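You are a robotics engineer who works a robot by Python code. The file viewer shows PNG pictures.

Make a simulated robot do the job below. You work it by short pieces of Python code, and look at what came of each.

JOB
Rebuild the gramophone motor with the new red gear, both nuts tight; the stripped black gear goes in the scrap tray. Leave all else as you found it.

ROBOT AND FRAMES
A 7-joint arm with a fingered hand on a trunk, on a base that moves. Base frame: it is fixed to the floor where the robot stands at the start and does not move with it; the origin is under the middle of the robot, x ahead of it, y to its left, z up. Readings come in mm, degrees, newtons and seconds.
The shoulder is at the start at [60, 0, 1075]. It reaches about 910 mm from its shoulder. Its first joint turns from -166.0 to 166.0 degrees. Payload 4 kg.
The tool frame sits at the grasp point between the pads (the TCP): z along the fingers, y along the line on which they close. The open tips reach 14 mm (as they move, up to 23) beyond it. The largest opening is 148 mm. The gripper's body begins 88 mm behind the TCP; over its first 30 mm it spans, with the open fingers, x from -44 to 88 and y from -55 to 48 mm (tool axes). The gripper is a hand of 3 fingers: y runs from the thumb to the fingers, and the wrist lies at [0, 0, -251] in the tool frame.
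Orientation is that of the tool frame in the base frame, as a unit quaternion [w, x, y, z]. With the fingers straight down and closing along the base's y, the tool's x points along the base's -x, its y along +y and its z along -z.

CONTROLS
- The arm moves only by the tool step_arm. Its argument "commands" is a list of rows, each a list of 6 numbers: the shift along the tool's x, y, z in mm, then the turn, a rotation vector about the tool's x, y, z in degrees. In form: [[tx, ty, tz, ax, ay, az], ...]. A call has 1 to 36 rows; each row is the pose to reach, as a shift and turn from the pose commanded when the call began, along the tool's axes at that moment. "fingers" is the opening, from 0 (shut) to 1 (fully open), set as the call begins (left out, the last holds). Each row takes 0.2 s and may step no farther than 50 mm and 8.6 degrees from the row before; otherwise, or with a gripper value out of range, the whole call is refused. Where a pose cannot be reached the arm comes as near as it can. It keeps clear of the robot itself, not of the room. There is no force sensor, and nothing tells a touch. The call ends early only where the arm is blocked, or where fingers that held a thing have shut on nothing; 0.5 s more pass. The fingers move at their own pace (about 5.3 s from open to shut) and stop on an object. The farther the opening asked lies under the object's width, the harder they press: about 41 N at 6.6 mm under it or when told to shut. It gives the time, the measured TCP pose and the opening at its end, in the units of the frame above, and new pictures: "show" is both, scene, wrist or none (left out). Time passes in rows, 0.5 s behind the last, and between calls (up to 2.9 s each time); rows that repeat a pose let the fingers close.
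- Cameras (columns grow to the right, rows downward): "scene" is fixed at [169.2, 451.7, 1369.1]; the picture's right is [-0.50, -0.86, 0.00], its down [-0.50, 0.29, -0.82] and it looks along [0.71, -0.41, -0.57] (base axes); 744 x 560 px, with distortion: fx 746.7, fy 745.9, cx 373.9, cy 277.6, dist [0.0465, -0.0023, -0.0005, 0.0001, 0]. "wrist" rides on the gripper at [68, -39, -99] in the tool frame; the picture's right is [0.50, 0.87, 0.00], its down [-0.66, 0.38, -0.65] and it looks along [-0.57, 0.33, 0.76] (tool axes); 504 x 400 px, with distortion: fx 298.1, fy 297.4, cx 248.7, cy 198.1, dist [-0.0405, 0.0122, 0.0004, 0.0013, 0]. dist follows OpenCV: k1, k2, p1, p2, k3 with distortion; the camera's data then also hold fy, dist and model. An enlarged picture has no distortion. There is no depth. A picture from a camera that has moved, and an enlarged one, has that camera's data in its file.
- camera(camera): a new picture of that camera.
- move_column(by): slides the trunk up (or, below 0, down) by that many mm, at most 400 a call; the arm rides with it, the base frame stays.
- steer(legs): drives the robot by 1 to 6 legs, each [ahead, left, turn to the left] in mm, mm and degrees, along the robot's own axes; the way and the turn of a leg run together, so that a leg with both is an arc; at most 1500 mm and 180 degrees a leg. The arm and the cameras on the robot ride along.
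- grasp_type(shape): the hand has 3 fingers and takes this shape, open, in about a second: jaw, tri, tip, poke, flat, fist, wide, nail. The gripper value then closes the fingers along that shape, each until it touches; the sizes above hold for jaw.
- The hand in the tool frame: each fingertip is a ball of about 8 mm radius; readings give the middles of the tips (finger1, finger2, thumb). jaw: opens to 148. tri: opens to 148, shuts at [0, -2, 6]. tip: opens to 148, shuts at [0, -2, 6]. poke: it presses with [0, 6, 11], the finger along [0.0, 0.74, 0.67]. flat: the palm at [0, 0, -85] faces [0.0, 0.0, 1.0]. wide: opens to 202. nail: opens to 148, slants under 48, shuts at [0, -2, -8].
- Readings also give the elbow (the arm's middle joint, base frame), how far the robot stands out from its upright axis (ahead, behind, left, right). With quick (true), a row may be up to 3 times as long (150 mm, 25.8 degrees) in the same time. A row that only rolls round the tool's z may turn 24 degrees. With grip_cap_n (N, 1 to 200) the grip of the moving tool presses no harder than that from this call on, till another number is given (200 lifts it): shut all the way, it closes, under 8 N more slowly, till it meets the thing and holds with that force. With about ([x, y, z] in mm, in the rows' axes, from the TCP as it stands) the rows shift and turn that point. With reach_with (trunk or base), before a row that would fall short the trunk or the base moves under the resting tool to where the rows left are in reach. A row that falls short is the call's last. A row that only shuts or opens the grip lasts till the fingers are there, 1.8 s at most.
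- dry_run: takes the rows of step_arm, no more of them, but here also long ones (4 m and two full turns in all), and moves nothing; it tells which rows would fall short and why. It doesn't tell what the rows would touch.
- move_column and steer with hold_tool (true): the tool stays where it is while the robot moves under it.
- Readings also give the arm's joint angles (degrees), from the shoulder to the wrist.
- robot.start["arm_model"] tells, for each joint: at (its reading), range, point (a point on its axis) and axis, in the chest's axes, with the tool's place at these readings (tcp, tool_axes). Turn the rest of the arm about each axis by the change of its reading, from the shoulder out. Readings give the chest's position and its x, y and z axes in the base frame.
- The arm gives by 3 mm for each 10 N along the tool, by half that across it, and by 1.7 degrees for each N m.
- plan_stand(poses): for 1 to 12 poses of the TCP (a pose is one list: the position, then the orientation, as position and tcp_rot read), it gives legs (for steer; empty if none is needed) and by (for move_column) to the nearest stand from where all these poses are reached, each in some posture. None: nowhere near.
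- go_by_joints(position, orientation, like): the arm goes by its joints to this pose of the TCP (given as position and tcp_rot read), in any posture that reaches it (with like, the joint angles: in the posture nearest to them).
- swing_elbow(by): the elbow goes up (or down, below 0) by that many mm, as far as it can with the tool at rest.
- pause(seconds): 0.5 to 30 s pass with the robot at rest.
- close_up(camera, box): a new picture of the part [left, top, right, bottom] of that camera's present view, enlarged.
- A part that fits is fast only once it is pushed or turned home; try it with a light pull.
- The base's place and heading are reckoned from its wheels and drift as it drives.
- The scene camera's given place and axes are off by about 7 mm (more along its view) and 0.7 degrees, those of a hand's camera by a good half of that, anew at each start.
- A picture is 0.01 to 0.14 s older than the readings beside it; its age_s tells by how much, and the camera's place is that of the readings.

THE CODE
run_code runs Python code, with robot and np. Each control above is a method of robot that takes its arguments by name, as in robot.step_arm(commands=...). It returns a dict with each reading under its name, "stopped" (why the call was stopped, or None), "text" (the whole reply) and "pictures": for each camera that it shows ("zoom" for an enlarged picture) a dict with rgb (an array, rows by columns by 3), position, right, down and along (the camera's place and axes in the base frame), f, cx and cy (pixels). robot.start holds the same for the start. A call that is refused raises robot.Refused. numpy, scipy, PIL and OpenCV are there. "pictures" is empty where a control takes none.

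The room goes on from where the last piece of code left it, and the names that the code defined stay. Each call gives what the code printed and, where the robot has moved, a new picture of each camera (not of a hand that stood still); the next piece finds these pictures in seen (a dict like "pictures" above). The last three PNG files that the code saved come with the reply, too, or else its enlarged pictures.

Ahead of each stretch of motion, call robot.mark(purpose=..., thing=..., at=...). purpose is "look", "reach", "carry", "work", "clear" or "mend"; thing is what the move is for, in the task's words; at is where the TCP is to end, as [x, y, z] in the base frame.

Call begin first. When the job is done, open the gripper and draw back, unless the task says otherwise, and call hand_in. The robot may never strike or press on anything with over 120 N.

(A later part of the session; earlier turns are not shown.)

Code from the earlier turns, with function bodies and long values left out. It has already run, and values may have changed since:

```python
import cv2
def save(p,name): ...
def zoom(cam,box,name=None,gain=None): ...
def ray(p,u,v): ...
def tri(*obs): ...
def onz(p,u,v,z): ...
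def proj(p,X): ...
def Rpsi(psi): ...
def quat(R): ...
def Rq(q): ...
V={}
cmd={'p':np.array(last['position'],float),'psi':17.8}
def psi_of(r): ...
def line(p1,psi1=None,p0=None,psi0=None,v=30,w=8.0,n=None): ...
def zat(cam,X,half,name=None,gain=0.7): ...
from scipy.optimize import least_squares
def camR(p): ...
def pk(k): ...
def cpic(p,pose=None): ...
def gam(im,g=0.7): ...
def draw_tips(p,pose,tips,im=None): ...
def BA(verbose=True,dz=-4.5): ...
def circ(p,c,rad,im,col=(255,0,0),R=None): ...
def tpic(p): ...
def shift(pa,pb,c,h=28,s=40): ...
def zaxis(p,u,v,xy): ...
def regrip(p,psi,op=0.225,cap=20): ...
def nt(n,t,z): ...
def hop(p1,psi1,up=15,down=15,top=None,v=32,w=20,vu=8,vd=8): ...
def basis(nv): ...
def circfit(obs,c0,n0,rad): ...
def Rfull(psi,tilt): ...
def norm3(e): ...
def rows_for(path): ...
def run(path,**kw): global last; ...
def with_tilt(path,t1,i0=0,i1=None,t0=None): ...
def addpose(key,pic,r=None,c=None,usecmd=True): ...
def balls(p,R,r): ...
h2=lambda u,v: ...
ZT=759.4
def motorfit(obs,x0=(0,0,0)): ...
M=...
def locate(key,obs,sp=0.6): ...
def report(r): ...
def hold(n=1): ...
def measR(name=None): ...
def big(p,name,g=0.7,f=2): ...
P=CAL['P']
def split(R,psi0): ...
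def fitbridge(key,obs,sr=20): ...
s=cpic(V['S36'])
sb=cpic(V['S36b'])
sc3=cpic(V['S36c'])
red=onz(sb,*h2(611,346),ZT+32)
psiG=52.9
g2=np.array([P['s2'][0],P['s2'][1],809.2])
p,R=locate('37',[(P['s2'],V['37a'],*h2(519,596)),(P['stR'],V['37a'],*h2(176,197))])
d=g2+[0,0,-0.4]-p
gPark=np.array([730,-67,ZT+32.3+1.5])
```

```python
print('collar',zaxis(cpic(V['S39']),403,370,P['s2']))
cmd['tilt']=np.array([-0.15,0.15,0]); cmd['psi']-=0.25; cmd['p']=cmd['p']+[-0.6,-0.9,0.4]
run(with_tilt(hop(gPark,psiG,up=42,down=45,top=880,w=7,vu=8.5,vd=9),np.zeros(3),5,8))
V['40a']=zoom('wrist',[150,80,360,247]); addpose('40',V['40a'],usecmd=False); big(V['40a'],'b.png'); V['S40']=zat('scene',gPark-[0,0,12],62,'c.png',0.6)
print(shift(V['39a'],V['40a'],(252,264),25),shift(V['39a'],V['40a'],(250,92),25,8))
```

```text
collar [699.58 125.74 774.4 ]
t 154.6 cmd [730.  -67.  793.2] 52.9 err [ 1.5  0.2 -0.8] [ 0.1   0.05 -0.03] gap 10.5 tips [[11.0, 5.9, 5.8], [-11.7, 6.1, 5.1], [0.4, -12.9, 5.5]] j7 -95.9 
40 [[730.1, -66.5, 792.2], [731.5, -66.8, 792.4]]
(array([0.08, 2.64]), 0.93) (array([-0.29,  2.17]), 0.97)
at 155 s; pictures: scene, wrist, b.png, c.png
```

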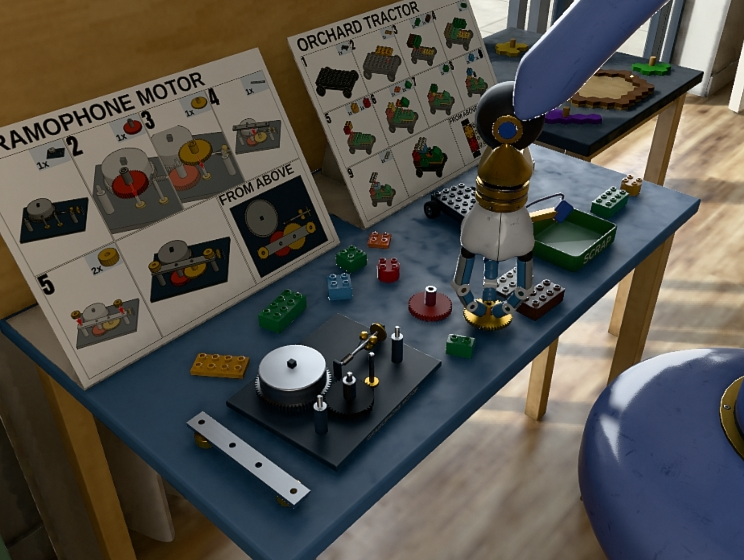

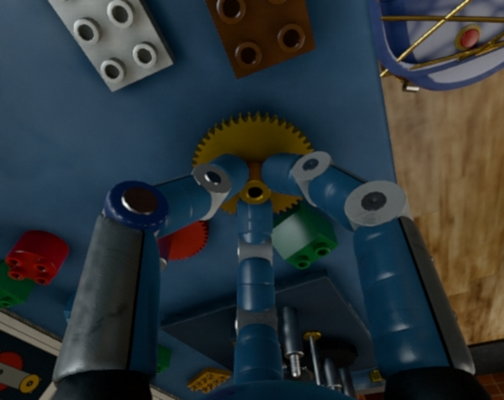

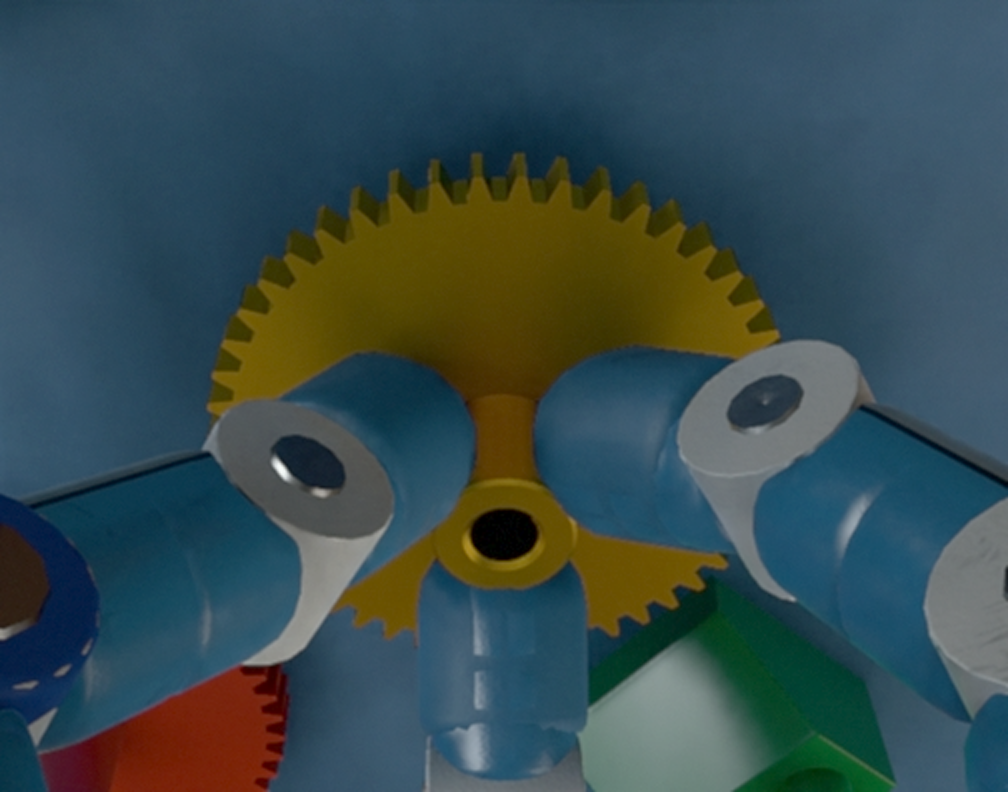

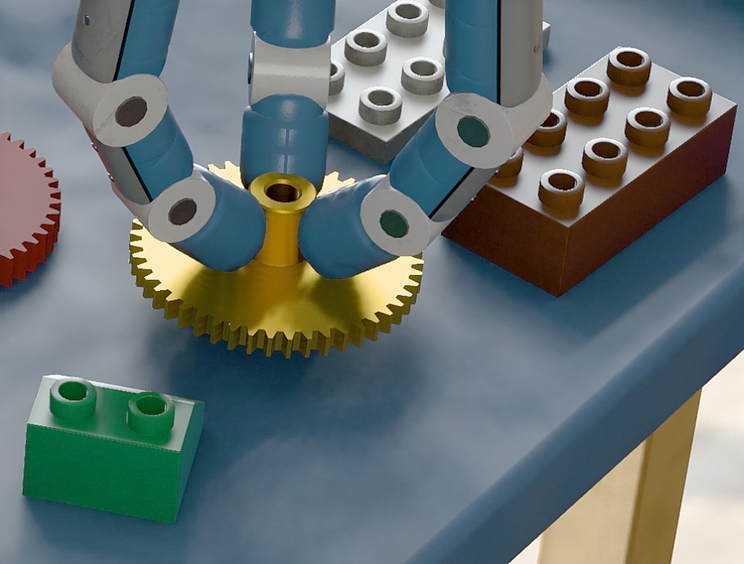

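```python
V['S41']=zoom('scene',[280,340,404,434],'c.png',0.45)
robot.mark(purpose='clear',thing='brass gear',at=list(gPark+[0,0,30]))
run(hold(1),fingers=0.19)
V['41a']=zoom('wrist',[150,80,360,247]); addpose('41',V['41a'],usecmd=False); V['S41b']=zat('scene',gPark-[0,0,12],62)
print(shift(V['40a'],V['41a'],(252,267),22),shift(V['S40'],V['S41b'],(282,191),20))
g1=np.array([P['s1'][0],P['s1'][1],808.0])
robot.mark(purpose='reach',thing='black gear',at=list(g1))
run(hop(g1,psiG,up=40,down=36,top=885,w=7,vu=20,vd=10,v=40))
V['42a']=zoom('wrist',[150,80,360,247]); addpose('42',V['42a'],usecmd=False); big(V['42a'],'a.png',0.5); V['S42']=zoom('scene',[280,340,404,434],'b.png',0.6)
print(proj(cpic(V['42a'],'42'),[P['s2'],P['s1']])*2+.5)
```

```text
t 156.1 cmd [730.  -67.  793.2] 52.9 err [-0.2  0.5 -2.4] [ 0.    0.   -0.03] gap 29.8 tips [[18.1, 10.7, 5.5], [-17.6, 10.0, 5.2], [0.5, -23.1, 5.4]] j7 -95.7 
41 [[729.9, -67.6, 790.4], [729.8, -66.5, 790.8]]
(array([-3.22,  6.83]), 0.94) (array([-0.91, -0.09]), 0.9)
t 159.5 cmd [684.26 163.11 808.  ] 52.9 err [3.94 2.09 1.1 ] [-0.05  0.1  -0.03] gap 27.9 tips [[19.1, 11.6, 5.9], [-19.6, 12.1, 6.6], [-0.5, -21.3, 5.3]] j7 -68.8 
42 [[687.0, 163.7, 808.2], [688.2, 165.2, 809.1]]
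[[298.14 249.67]
 [546.29 588.07]]
at 160 s; pictures: scene, wrist, c.png, a.png, b.png
```

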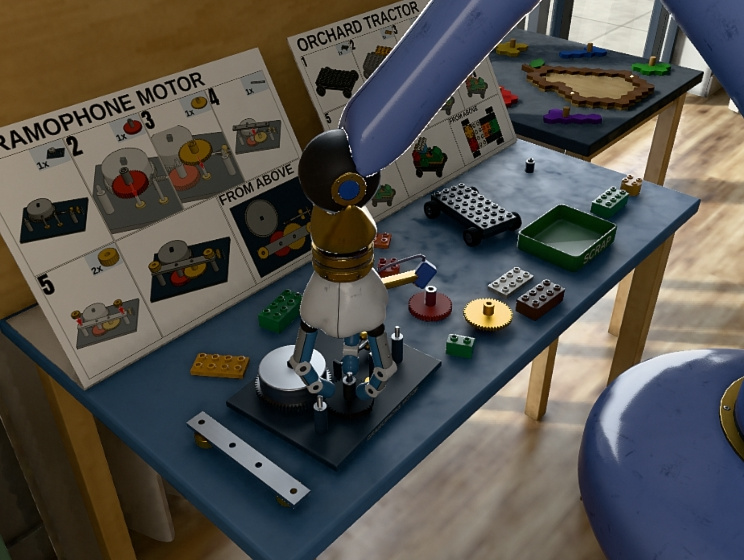

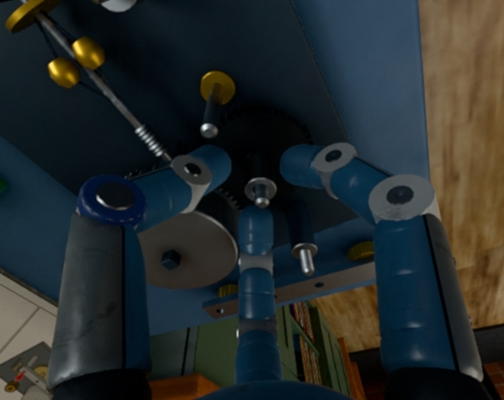

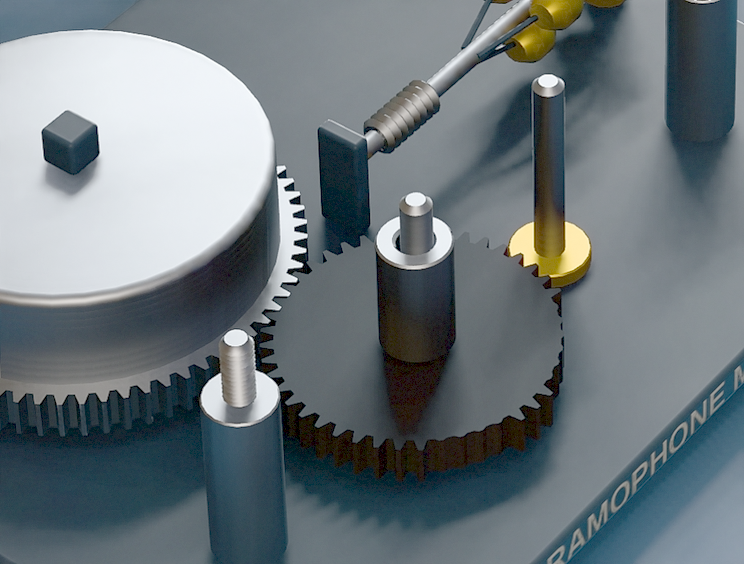

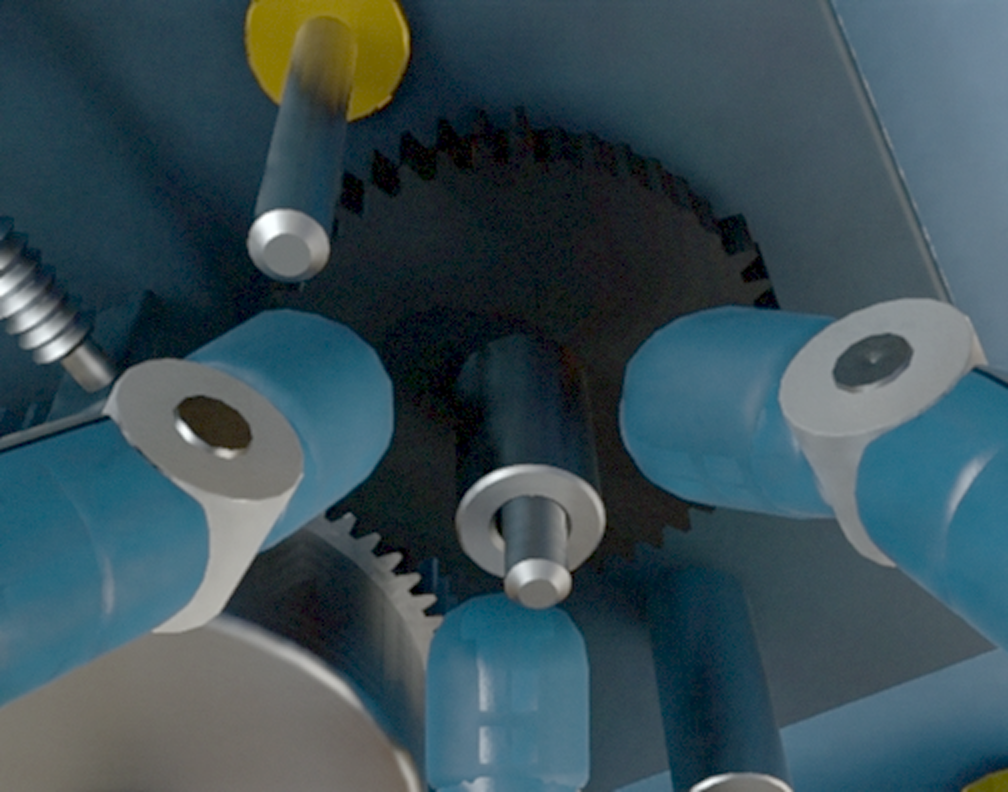

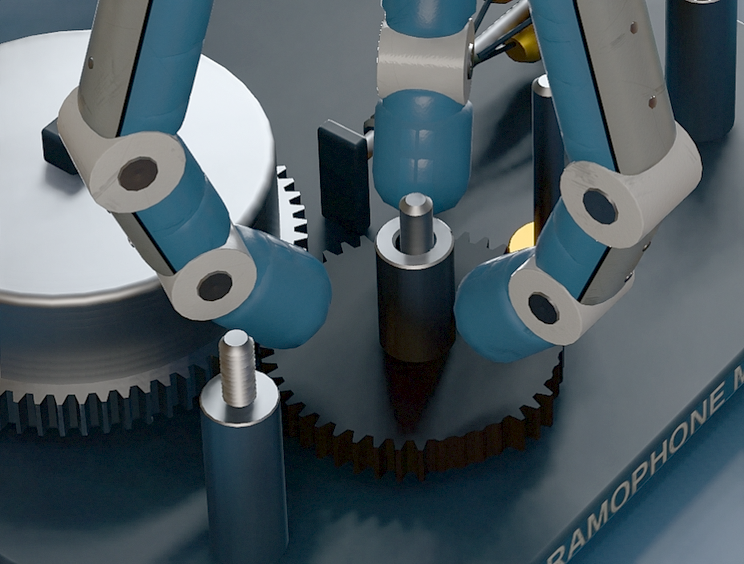

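```python
p,R=locate('42',[(P['s2'],V['42a'],*h2(287.5,254)),(P['s1'],V['42a'],*h2(539,593))])
off=p-cmd['p']; cmd['p']=cmd['p']+off*0.85
run(line(g1,n=1)+[(g1,cmd['psi'])]*2,fingers=0,grip_cap_n=6)
V['43a']=zoom('wrist',[150,80,360,247]); addpose('43',V['43a'],usecmd=False); big(V['43a'],'a.png',0.5)
gTray=np.array([823.5,-283.8,ZT+2+32.3+1.3])
robot.mark(purpose='carry',thing='black gear',at=list(gTray))
run(line(cmd['p']+[0,0,12],n=3)+line(cmd['p']+[0,0,58],p0=cmd['p']+[0,0,12],n=6))
V['44a']=zoom('wrist',[150,80,360,247]); addpose('44',V['44a'],usecmd=False); big(V['44a'],'b.png',0.5); V['S44']=zoom('scene',[270,310,434,434],'c.png',0.6)
print(robot.dry_run(commands=rows_for(hop(gTray,10,up=0,down=45,top=890,w=7,vd=12,v=42)))['text'])
```

```text
locate 42 [686.88 164.39 808.24] corr [-0.72 -0.06 -0.41 -0.   -0.   -0.01] res [ 0.4  0.1 -0.1 -0.3] off [2.62 1.29 0.24]
t 160.6 cmd [684.26 163.11 808.  ] 52.9 err [-0.46  0.49  0.3 ] [ 0.    0.   -0.03] gap 8.7 tips [[11.1, 5.9, 6.5], [-12.4, 6.6, 7.1], [-0.6, -14.0, 5.4]] j7 -68.2 
43 [[683.1, 163.9, 807.5], [683.8, 163.6, 808.3]]
t 162.8 cmd [684.26 163.11 866.  ] 52.9 err [-2.46  1.19  0.1 ] [ 0.    0.   -0.03] gap 9.5 tips [[9.3, 5.8, 6.0], [-11.8, 5.7, 5.8], [-0.2, -14.2, 6.5]] j7 -72.3 
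44 [[682.3, 163.3, 863.6], [681.8, 164.3, 866.1]]
every row is in reach
fingertips at the last pose, as now bent (base frame): [[811.0, -279.0, 788.0], [833.0, -275.0, 788.0], [824.0, -296.0, 788.0]]
at 163 s; pictures: scene, wrist, a.png, b.png, c.png
```

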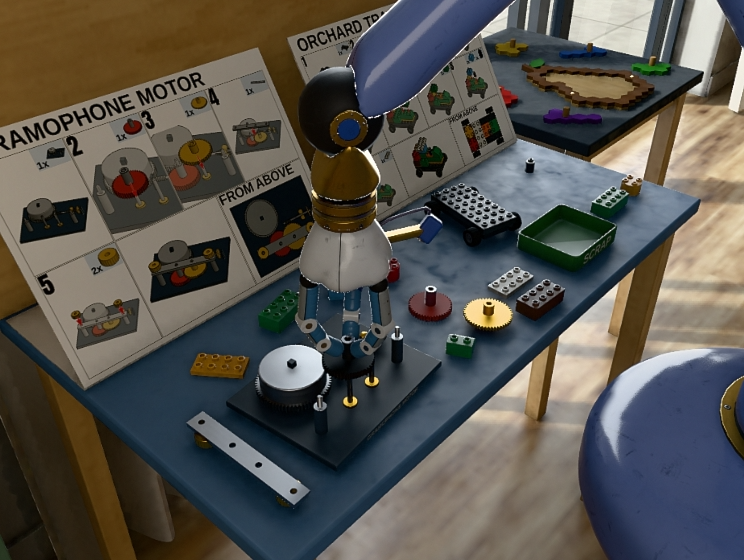

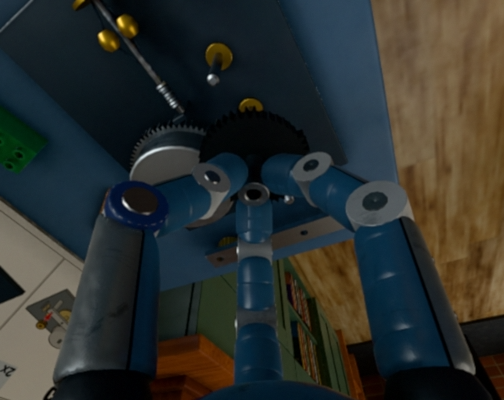

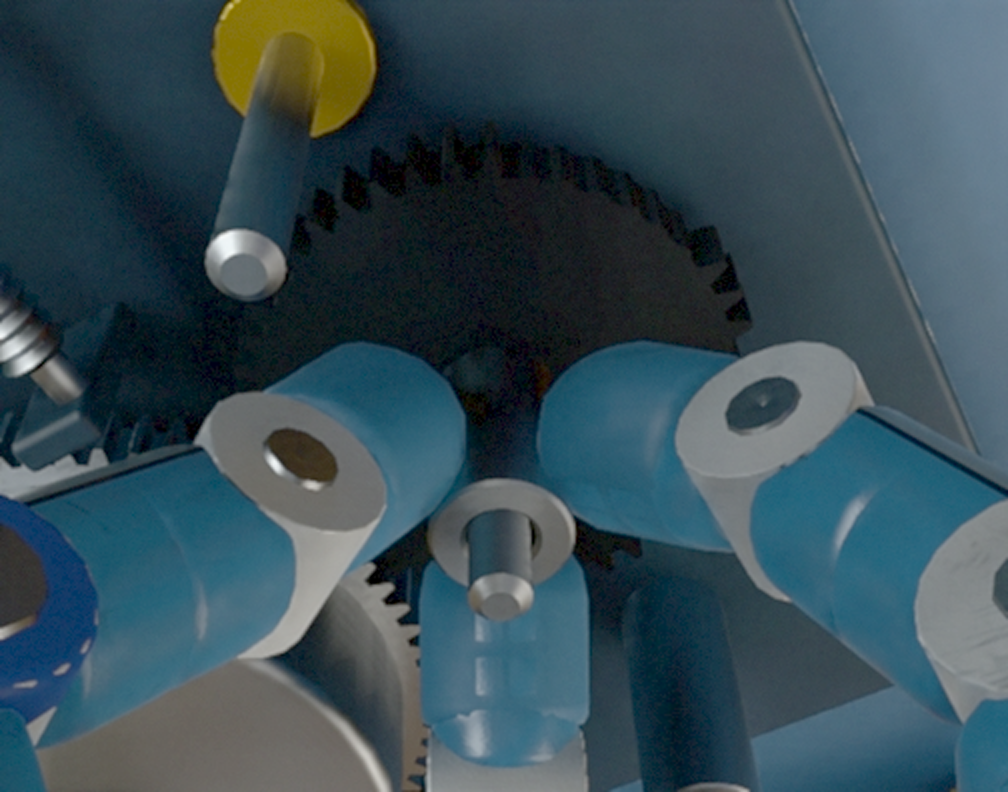

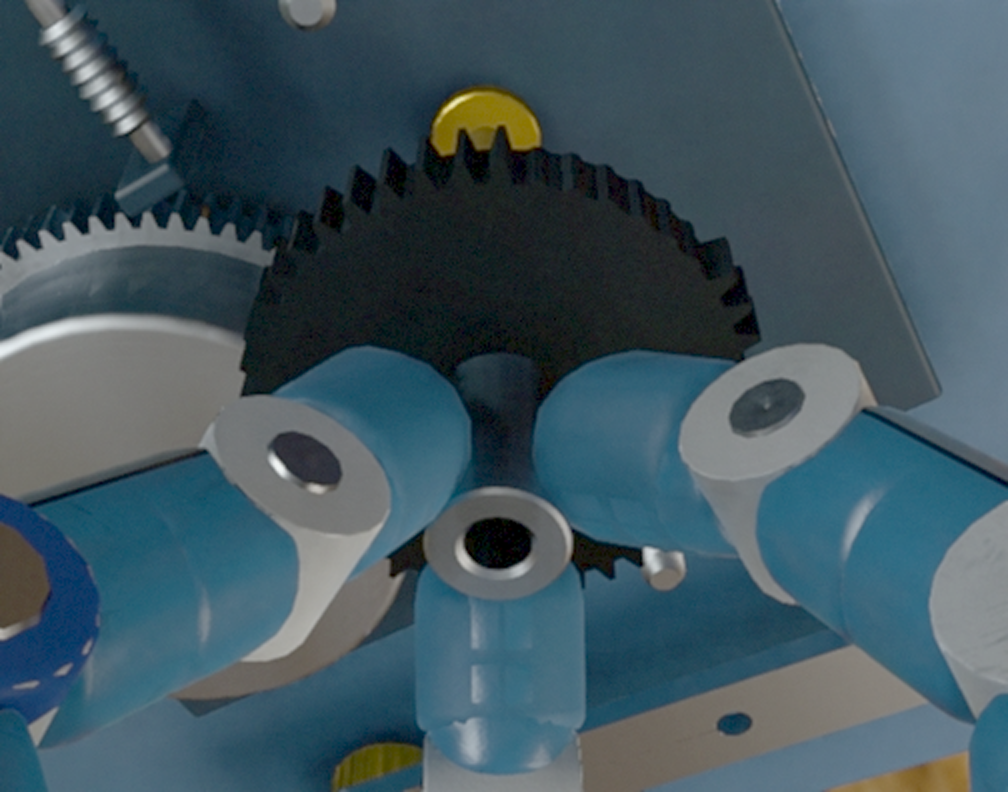

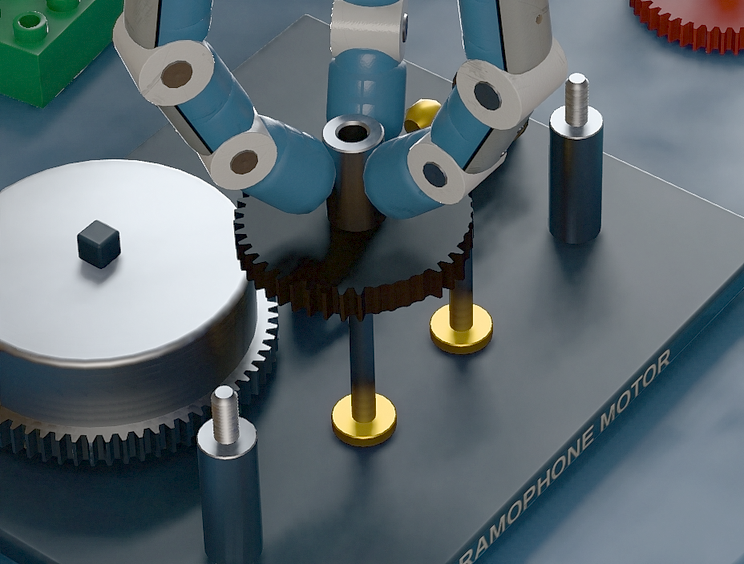

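```python
cmd['p']=cmd['p']+[-1.2,-0.3,-0.3]
run(hop(gTray,10,up=0,down=45,top=890,w=7,vd=11,v=42))
V['45a']=zoom('wrist',[150,80,360,247]); addpose('45',V['45a'],usecmd=False); V['S45']=zat('scene',gTray-[0,0,12],62,'c.png',0.6)
print(shift(V['44a'],V['45a'],(249,271),22))
V['S45b']=zoom('scene',[280,340,404,434]); big(V['S45b'],'a.png',0.5)
```

```text
t 167.0 cmd [ 823.5 -283.8  795. ] 10.0 err [ 0.  -0.4 -1.2] [ 0.23  0.02 -0.13] gap 10.4 tips [[10.8, 5.7, 6.3], [-11.8, 5.7, 5.8], [-0.2, -14.2, 6.5]] j7 -95.8 
45 [[824.1, -284.2, 793.1], [823.5, -284.2, 793.8]]
(array([1.59, 3.03]), 0.67)
at 167 s; pictures: scene, wrist, c.png, a.png
```

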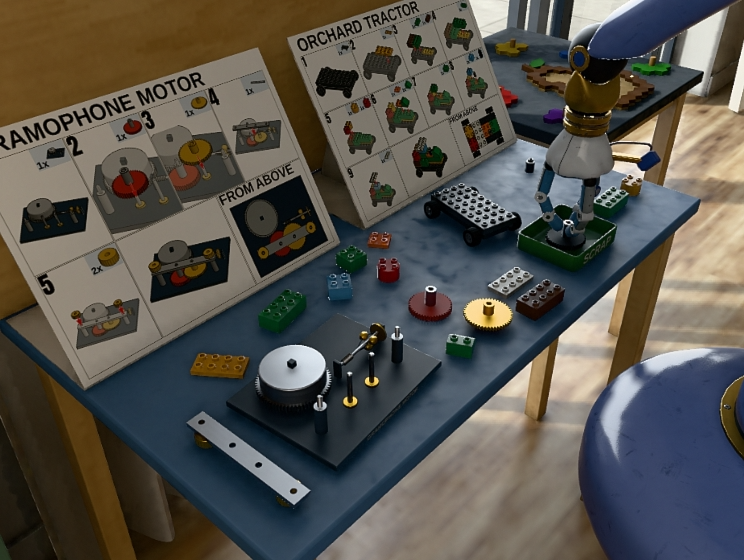

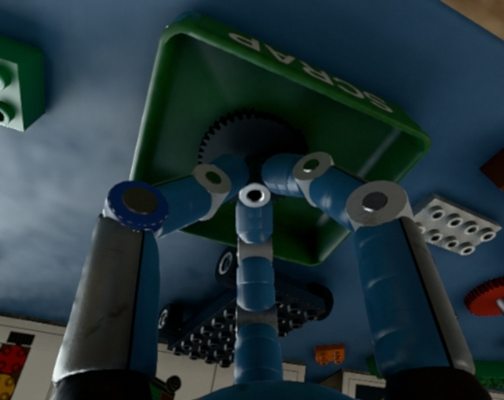

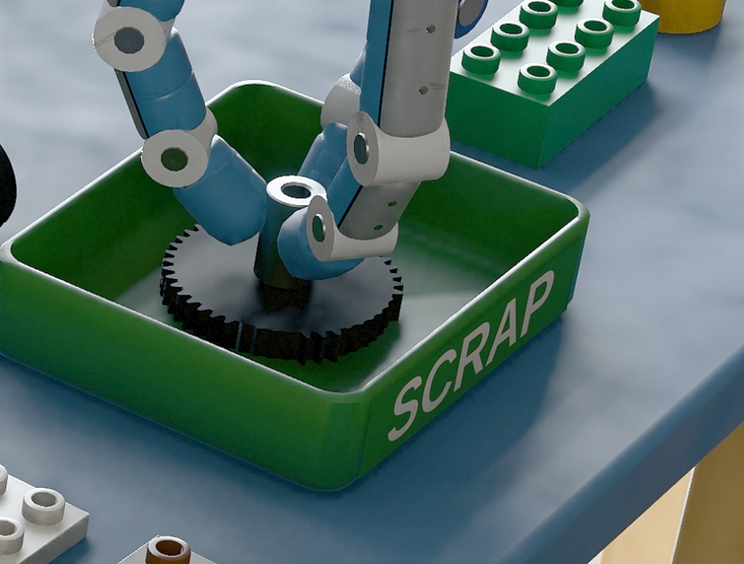

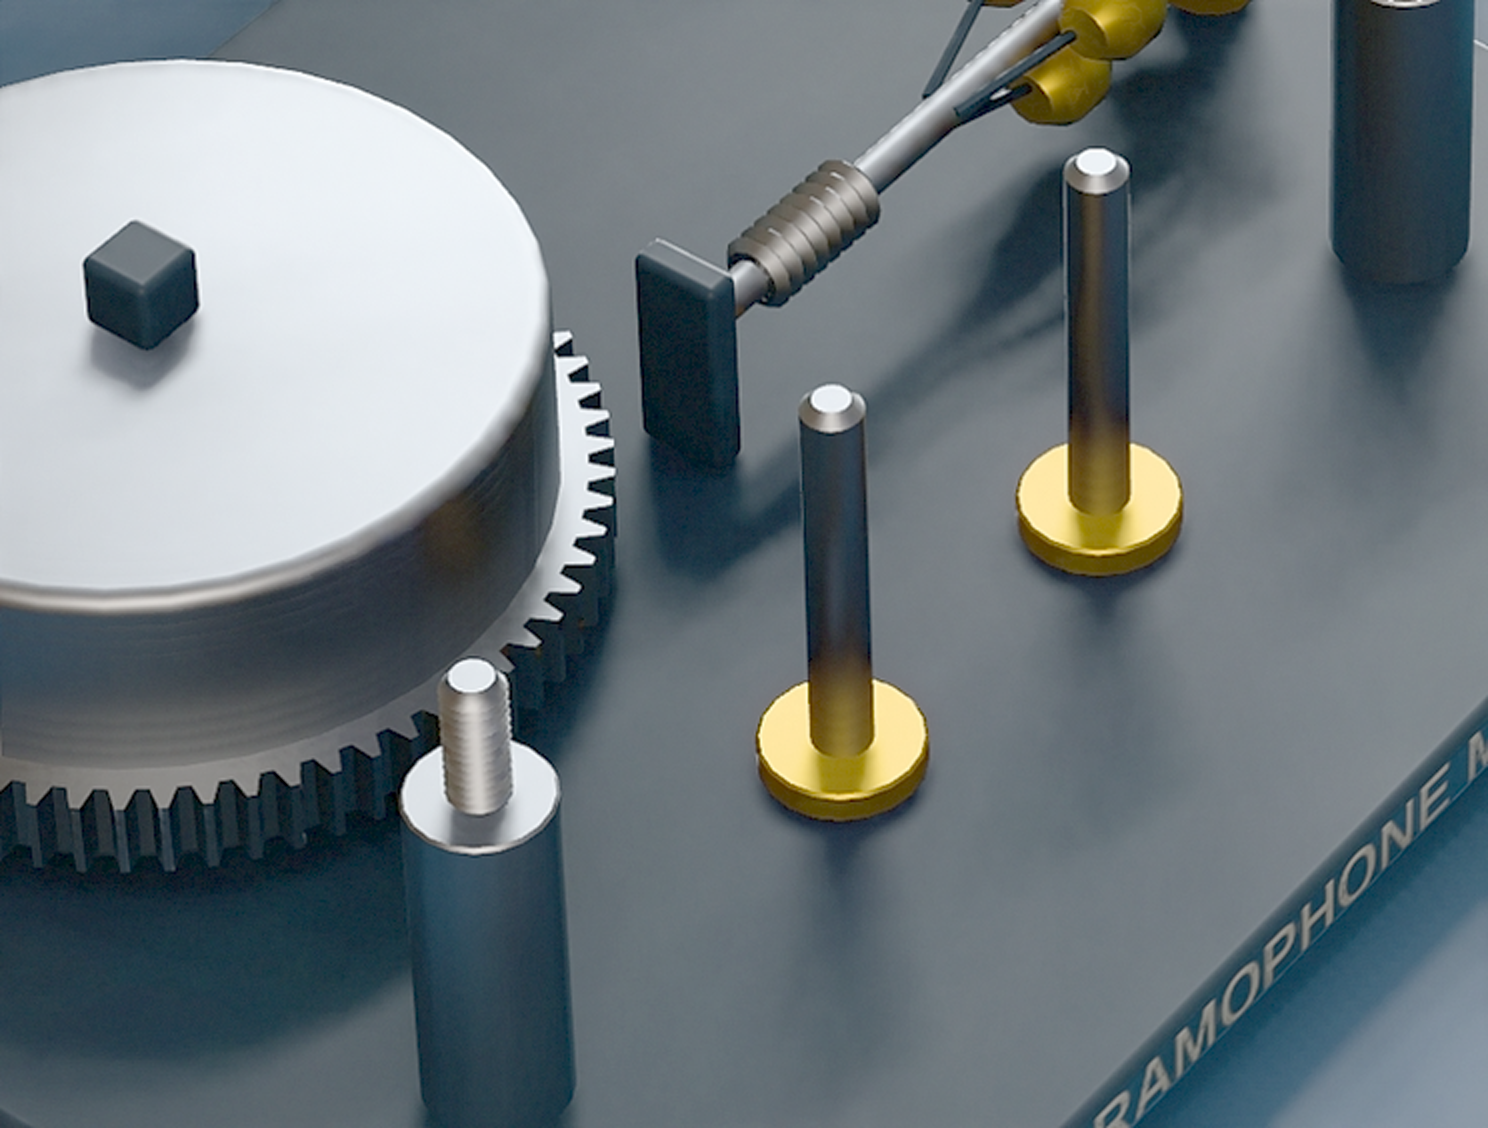

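```python
def rectify(p,c,half,sc=10,g=0.6):
    xs=np.arange(half,-half,-1/sc); X,Y=np.meshgrid(c[0]+xs,c[1]+xs,indexing='ij')
    uv=proj(p,np.stack([X.ravel(),Y.ravel(),np.full(X.size,c[2])],1)).reshape(X.shape+(2,)).astype(np.float32)
    return gam(cv2.remap(p['rgb'],uv[...,0],uv[...,1],cv2.INTER_CUBIC),g)
def teeth(p,c,r,a0,a1,Ns):
    a=np.radians(np.arange(a0,a1,0.2)); G=p['rgb'].astype(np.float32).mean(2); val=0
    for rr in (r-0.4,r,r+0.4):
        uv=proj(p,np.array(c)+rr*np.stack([np.cos(a),np.sin(a),0*a],1)).astype(np.float32)
        val=val+cv2.remap(G,uv[None,:,0],uv[None,:,1],cv2.INTER_LINEAR)[0]
    from scipy.ndimage import gaussian_filter1d as gf
    val=(val-gf(val,30))*np.hanning(len(a))**0.3
    out=[(abs(z),N,np.degrees(np.angle(z))/N%(360/N)) for N in Ns for z in [np.mean(val*np.exp(1j*N*a))]]
    return [tuple(np.round(o,2)) for o in sorted(out)[::-1][:2]]
def mark_teeth(im,half,r,N,ph,sc=10,col=(0,255,0)):
    for k in range(N):
        a=np.radians(ph+360*k/N); cv2.circle(im,(int(round((half-r*np.sin(a))*sc)),int(round((half-r*np.cos(a))*sc))),2,col,-1)
    return im
cb=np.array([684.55,163.6,783.3]); cr=np.array([795.72,-20.2,767.5])
tb=teeth(cpic(V['S41']),cb,27.6,60,150,[44]); tr=teeth(cpic(V['S36b']),cr,27.6,70,220,range(36,52)); print(tb,tr)
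cB=np.r_[M['barrel'][:2],783.3]; tB=teeth(cpic(V['S45b']),cB,42.3,130,265,range(56,76)); print(tB,teeth(cpic(V['S41']),cB,42.3,130,265,[int(tB[0][1])]))
save(np.hstack([mark_teeth(rectify(cpic(V['S41']),cb,36,g=0.4),36,28.7,44,tb[0][2]),mark_teeth(rectify(cpic(V['S36b']),cr,36),36,28.7,int(tr[0][1]),tr[0][2])]),'a.png')
```

```text
[(np.float64(18.77), np.float64(44.0), np.float64(5.51))] [(np.float64(40.47), np.float64(45.0), np.float64(7.61)), (np.float64(32.34), np.float64(44.0), np.float64(4.41))]
[(np.float64(52.79), np.float64(66.0), np.float64(1.58)), (np.float64(52.59), np.float64(67.0), np.float64(4.85))] [(np.float64(51.72), np.float64(66.0), np.float64(1.61))]
at 167 s; pictures: a.png
```

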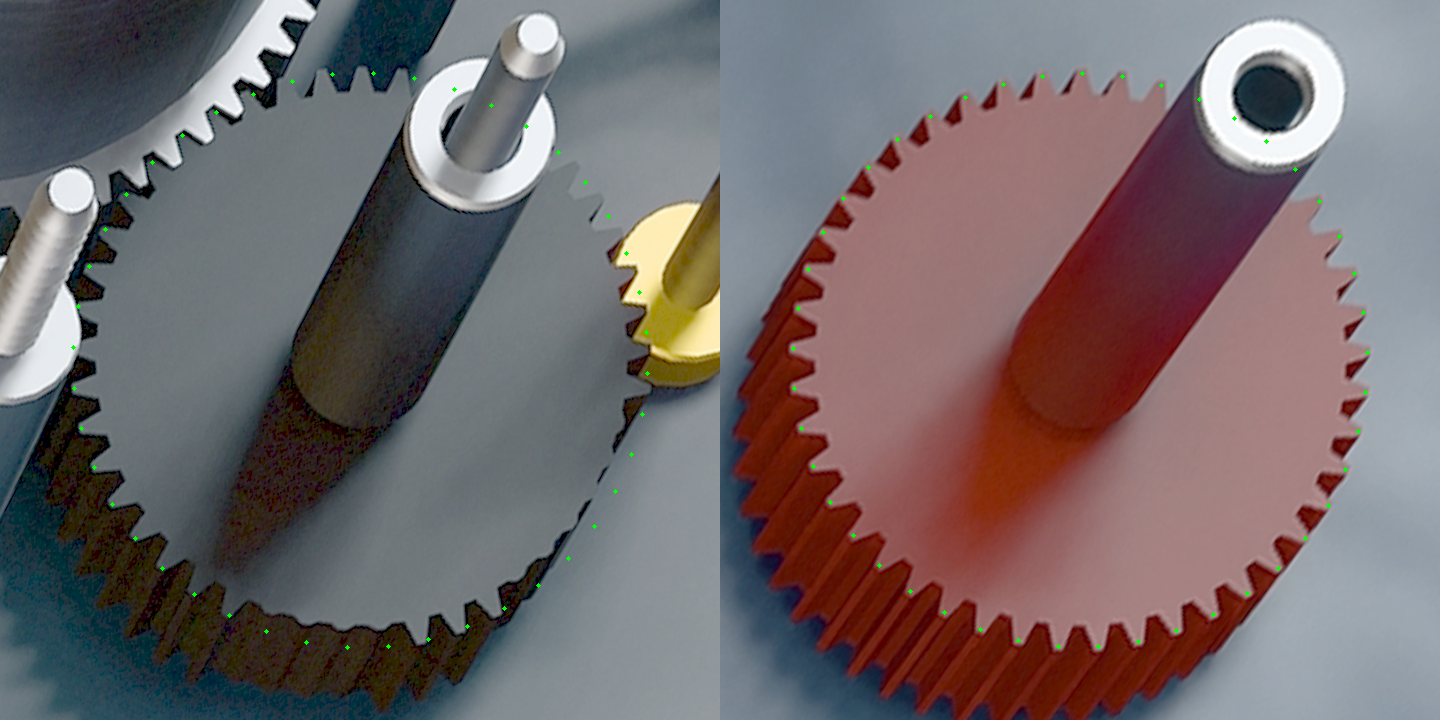

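```python
print(teeth(cpic(V['S41']),cb,27.6,60,150,[45]))
robot.mark(purpose='clear',thing='black gear',at=list(gTray+[0,0,30]))
run(hold(1),fingers=0.19)
gR=np.array([795.8,-20.2,792.0])
robot.mark(purpose='reach',thing='red gear',at=list(gR))
run(hop(gR+[-0.7,-0.7,0.5],psiG,up=30,down=30,top=865,w=7,vu=15,vd=10,v=42))
V['46a']=zoom('wrist',[150,80,360,247]); addpose('46',V['46a'],usecmd=False); big(V['46a'],'a.png',0.6); V['S46']=zoom('scene',[370,250,494,344],'b.png',0.6)
print(proj(cpic(V['46a'],'46'),[red])*2+.5)
```

```text
[(np.float64(18.96), np.float64(45.0), np.float64(7.63))]
t 168.4 cmd [ 823.5 -283.8  795. ] 10.0 err [ 0.1 -0.3 -1.1] [ 0.24 -0.09 -0.13] gap 27.1 tips [[19.5, 11.1, 6.6], [-18.6, 10.1, 6.3], [-0.2, -22.1, 5.9]] j7 -95.7 
t 171.6 cmd [795.1 -20.9 792.5] 52.9 err [2.  1.2 0.9] [ 0.15 -0.05  0.08] gap 27.1 tips [[19.5, 11.1, 6.6], [-18.6, 10.1, 6.3], [-0.2, -22.1, 5.9]] j7 -98.0 
46 [[796.5, -20.8, 793.0], [797.1, -19.7, 793.4]]
[[519.72 531.5 ]]
at 172 s; pictures: scene, wrist, a.png, b.png
```

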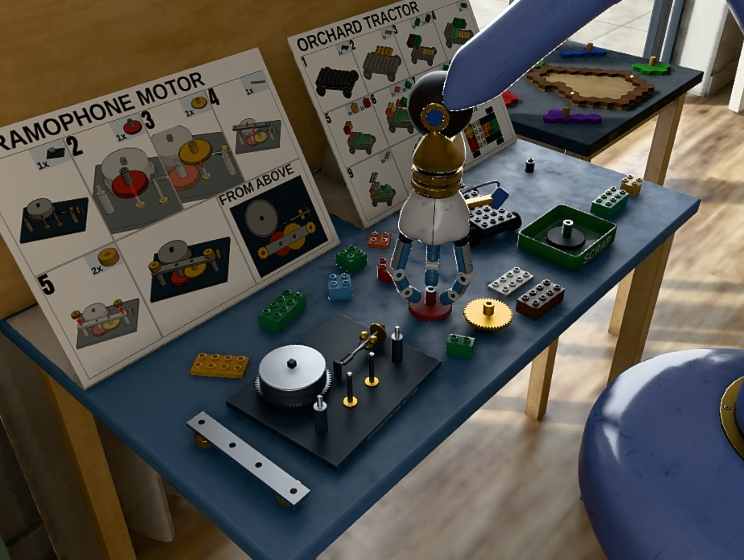

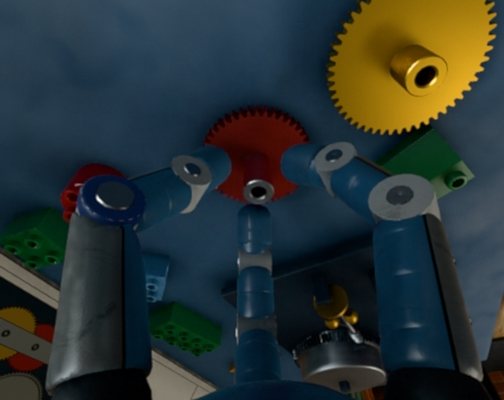

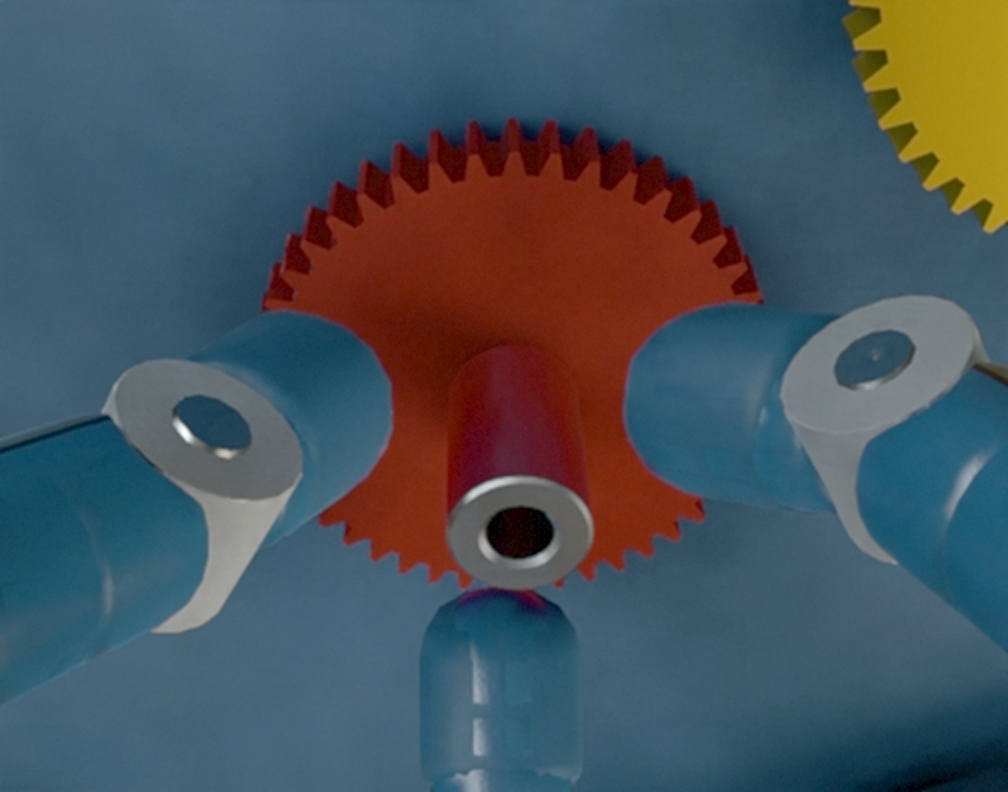

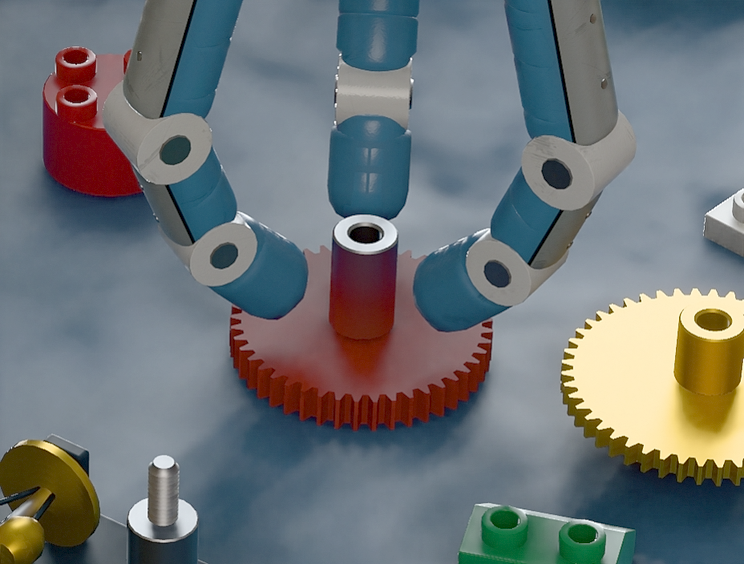

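```python
V['46b']=zoom('wrist',[320,0,504,146])
p,R=locate('46',[(red,V['46a'],*h2(520,533))])
cmd['p']=cmd['p']+(p-cmd['p'])*0.8
run(line(gR,n=1)+[(gR,cmd['psi'])]*2,fingers=0,grip_cap_n=6)
V['47a']=zoom('wrist',[150,80,360,247]); addpose('47',V['47a'],usecmd=False)
robot.mark(purpose='carry',thing='red gear',at=list(g1))
run(hop([P['s1'][0],P['s1'][1],854.5],psiG,up=32,down=16,top=905,vu=8,vd=6,v=34))
V['48a']=zoom('wrist',[150,60,360,227]); addpose('48',V['48a'],usecmd=False); big(V['48a'],'a.png',0.6); V['S48']=zoom('scene',[288,322,412,416]); big(V['S48'],'b.png',0.6)
V['48b']=zoom('wrist',[130,0,340,167])
```

```text
locate 46 [796.79 -20.37 793.14] corr [ 0.01 -0.1  -0.09 -0.   -0.    0.  ] res [-0.  -0.1] off [1.69 0.53 0.64]
t 172.7 cmd [795.8 -20.2 792. ] 52.9 err [-0.6  0.4  1. ] [ 0.31 -0.1   0.08] gap 9.9 tips [[11.3, 5.6, 5.6], [-10.3, 6.7, 5.8], [0.3, -14.4, 7.0]] j7 -97.6 
47 [[794.8, -20.4, 792.3], [795.2, -19.8, 793.0]]
t 176.6 cmd [684.26 163.11 854.5 ] 52.9 err [-2.36  1.19  0.4 ] [ 0.36 -0.21  0.08] gap 10.3 tips [[11.3, 5.6, 5.6], [-9.6, 5.6, 5.6], [0.3, -14.4, 7.0]] j7 -71.6 
48 [[682.9, 163.0, 853.9], [681.9, 164.3, 854.9]]
at 177 s; pictures: scene, wrist, a.png, b.png
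```

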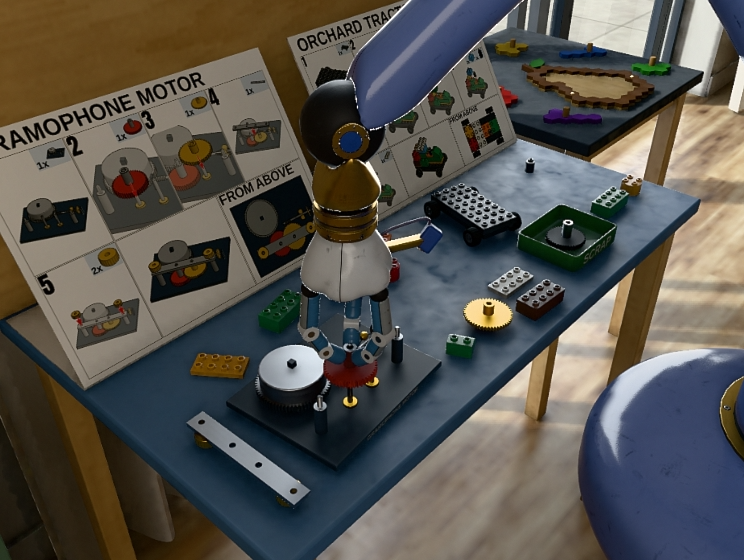

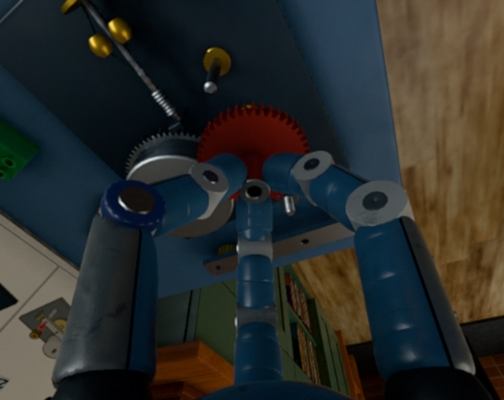

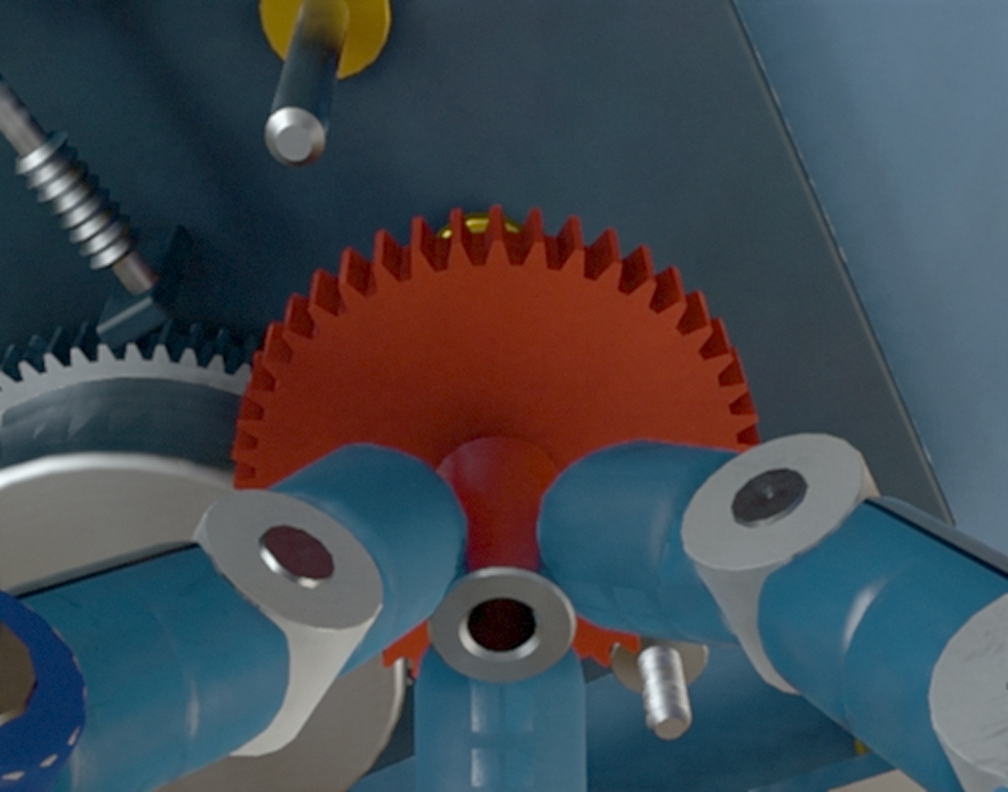

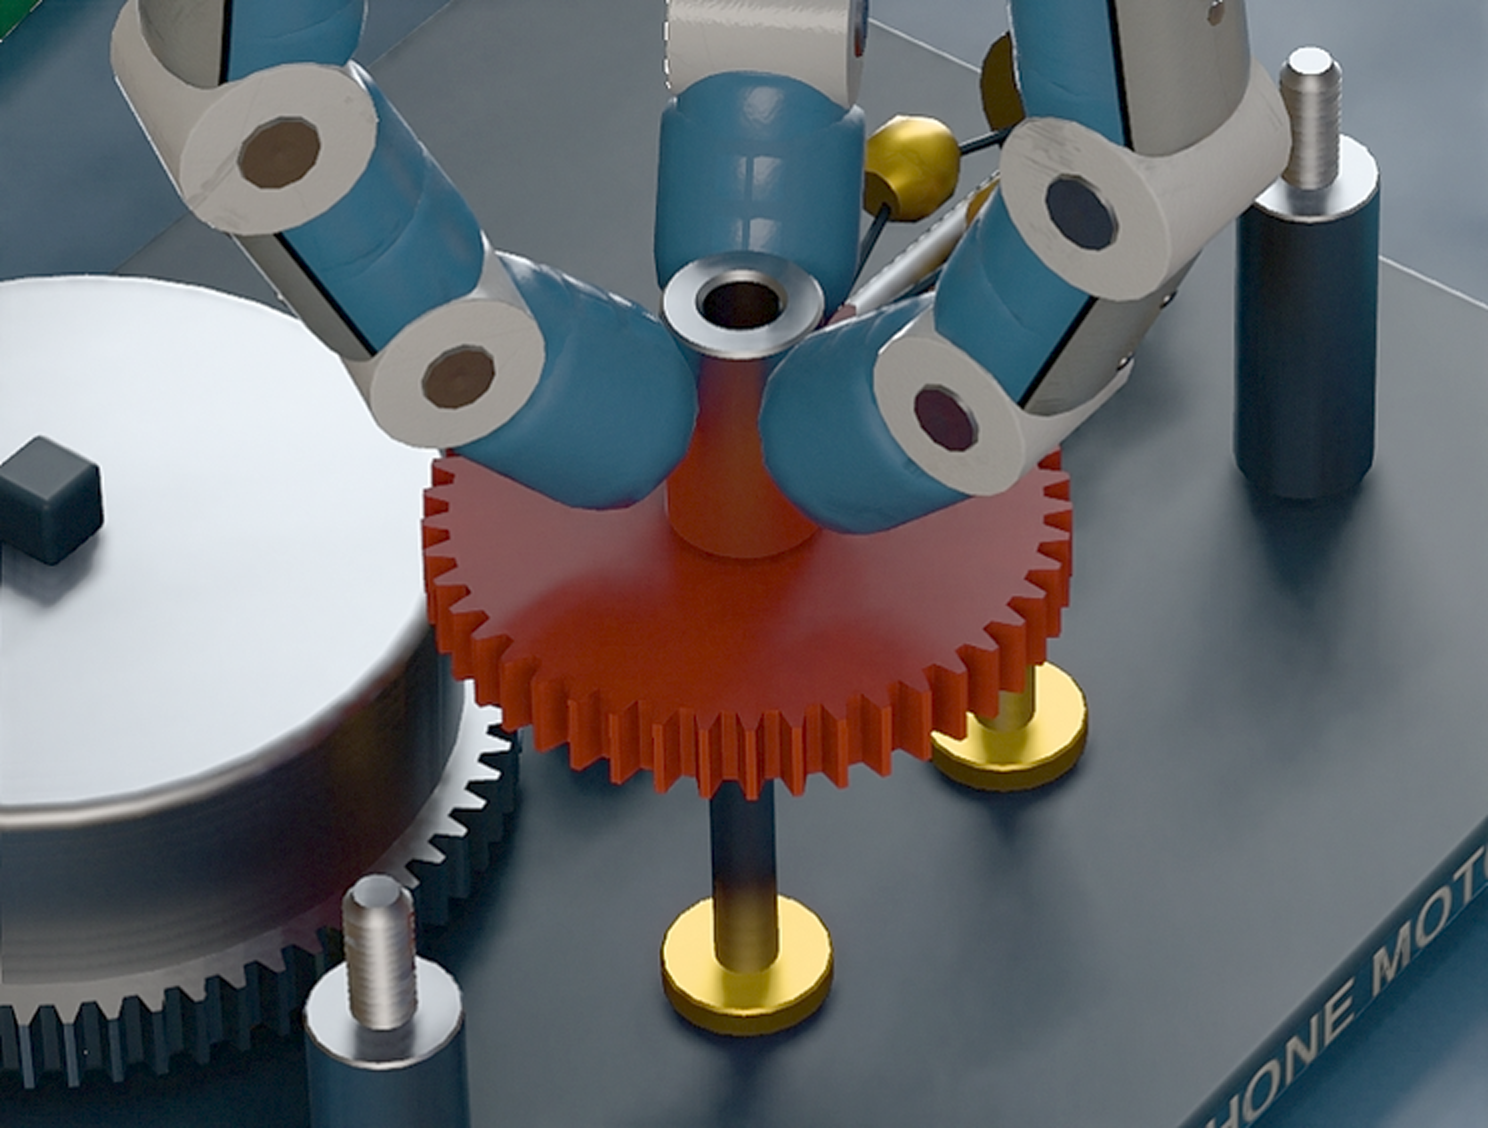

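```python
ps=locate('48',[(P['s2'],V['48a'],*h2(294,141)),(P['stL'],V['48a'],*h2(669,724))])
def fitgear(hub,rims,c0,H=32.0,r0=28.9):
    # hub: [(pic,u,v)], rims: [(pic,depth below hub top,[(u,v)])]
    def res(x):
        nv=np.r_[x[3:5],1.];nv/=np.linalg.norm(nv); out=[]
        for p,u,v in hub: out+=list(proj(p,x[:3])[0]-[u,v])
        for p,dep,pts in rims:
            c=x[:3]-dep*nv
            for u,v in pts:
                o,d=ray(p,u,v); X=o+d*((c-o)@nv)/(d@nv); out.append((np.linalg.norm(X-c)-x[5])*4)
        return out
    s=least_squares(res,np.r_[c0,0,0,r0]); x=s.x; nv=np.r_[x[3:5],1.];nv/=np.linalg.norm(nv)
    print('hub top',x[:3],'tilt',np.degrees(x[3:5]),'r',x[5],'bottom',x[:3]-H*nv,'maxres',np.abs(s.fun).max()); return x[:3],nv
w=cpic(V['48a'],ps); s=cpic(V['S48'])
pw=[h2(*x) for x in[(496,205),(457,209),(419,216),(382,230),(348,247),(318,270),(293,295),(535,208),(574,216),(611,229),(645,246),(675,268),(701,293),(721,320),(272,323)]]
pS=[h2(*x) for x in[(752,800),(706,797),(660,792),(615,783),(575,769),(537,751),(505,729),(477,704),(797,796),(843,787),(886,775),(926,758),(963,738),(996,714)]]
ht,nv=fitgear([(w,*h2(502,625)),(s,*h2(743,304))],[(w,32,pw),(s,32,pS)],[684,163,853])
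print(P['s1'],ht-32*nv-P['s1'],ps[1].inv().apply(ht-ps[0]))
print(teeth(s,ht-24*nv,27.6,80,220,[45]))
```

```text
locate 48 [682.57 163.26 854.77] corr [ 0.17 -0.38  0.39  0.01  0.    0.  ] res [-0.4 -0.5  0.3  0.7] off [-1.69  0.15  0.27]
hub top [683.26 161.9  854.31] tilt [-0.1  -0.31] r 28.845776980837122 bottom [683.31 162.07 822.31] maxres 0.7589510245612701
[684.26 163.11 817.07] [-0.95 -1.03  5.24] [ 0.67 -1.37  0.45]
[(np.float64(7.47), np.float64(45.0), np.float64(7.29))]
at 177 s; pictures: none, as the robot has not moved
```

```python
a=cmd['p']+[0.95,1.05,-2.5]
run(line(a,psiG+0.3,n=1)+line(a-[0,0,8],psiG+0.3,p0=a,psi0=psiG+0.3,n=3))
V['49a']=zoom('wrist',[150,60,360,227]); addpose('49',V['49a'],usecmd=False); V['S49']=zoom('scene',[288,322,412,416],'b.png',0.6)
sw=shift(V['48a'],V['49a'],(251,312),22); st=shift(V['48a'],V['49a'],(248,120),14,7); ss=shift(V['S48'],V['S49'],(371,152),24,70); print(sw,st,ss)
print(zaxis(cpic(V['S49']),*(np.array(h2(743,304))+ss[0]),P['s1']))
big(V['49a'],'a.png',0.6)
```

```text
t 177.7 cmd [685.21 164.16 844.  ] 53.2 err [-1.71  0.14  1.4 ] [ 0.21 -0.15 -0.07] gap 10.3 tips [[11.3, 5.6, 5.6], [-9.6, 5.6, 5.6], [0.3, -14.4, 7.0]] j7 -70.8 
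49 [[683.0, 163.7, 842.8], [683.5, 164.3, 845.4]]
(array([ 0.1 , -0.06]), 0.99) (array([-1.07, -1.85]), 0.29) (array([ 0.03, 46.51]), 0.97)
[683.62 161.88 843.13]
at 178 s; pictures: scene, wrist, b.png, a.png
```

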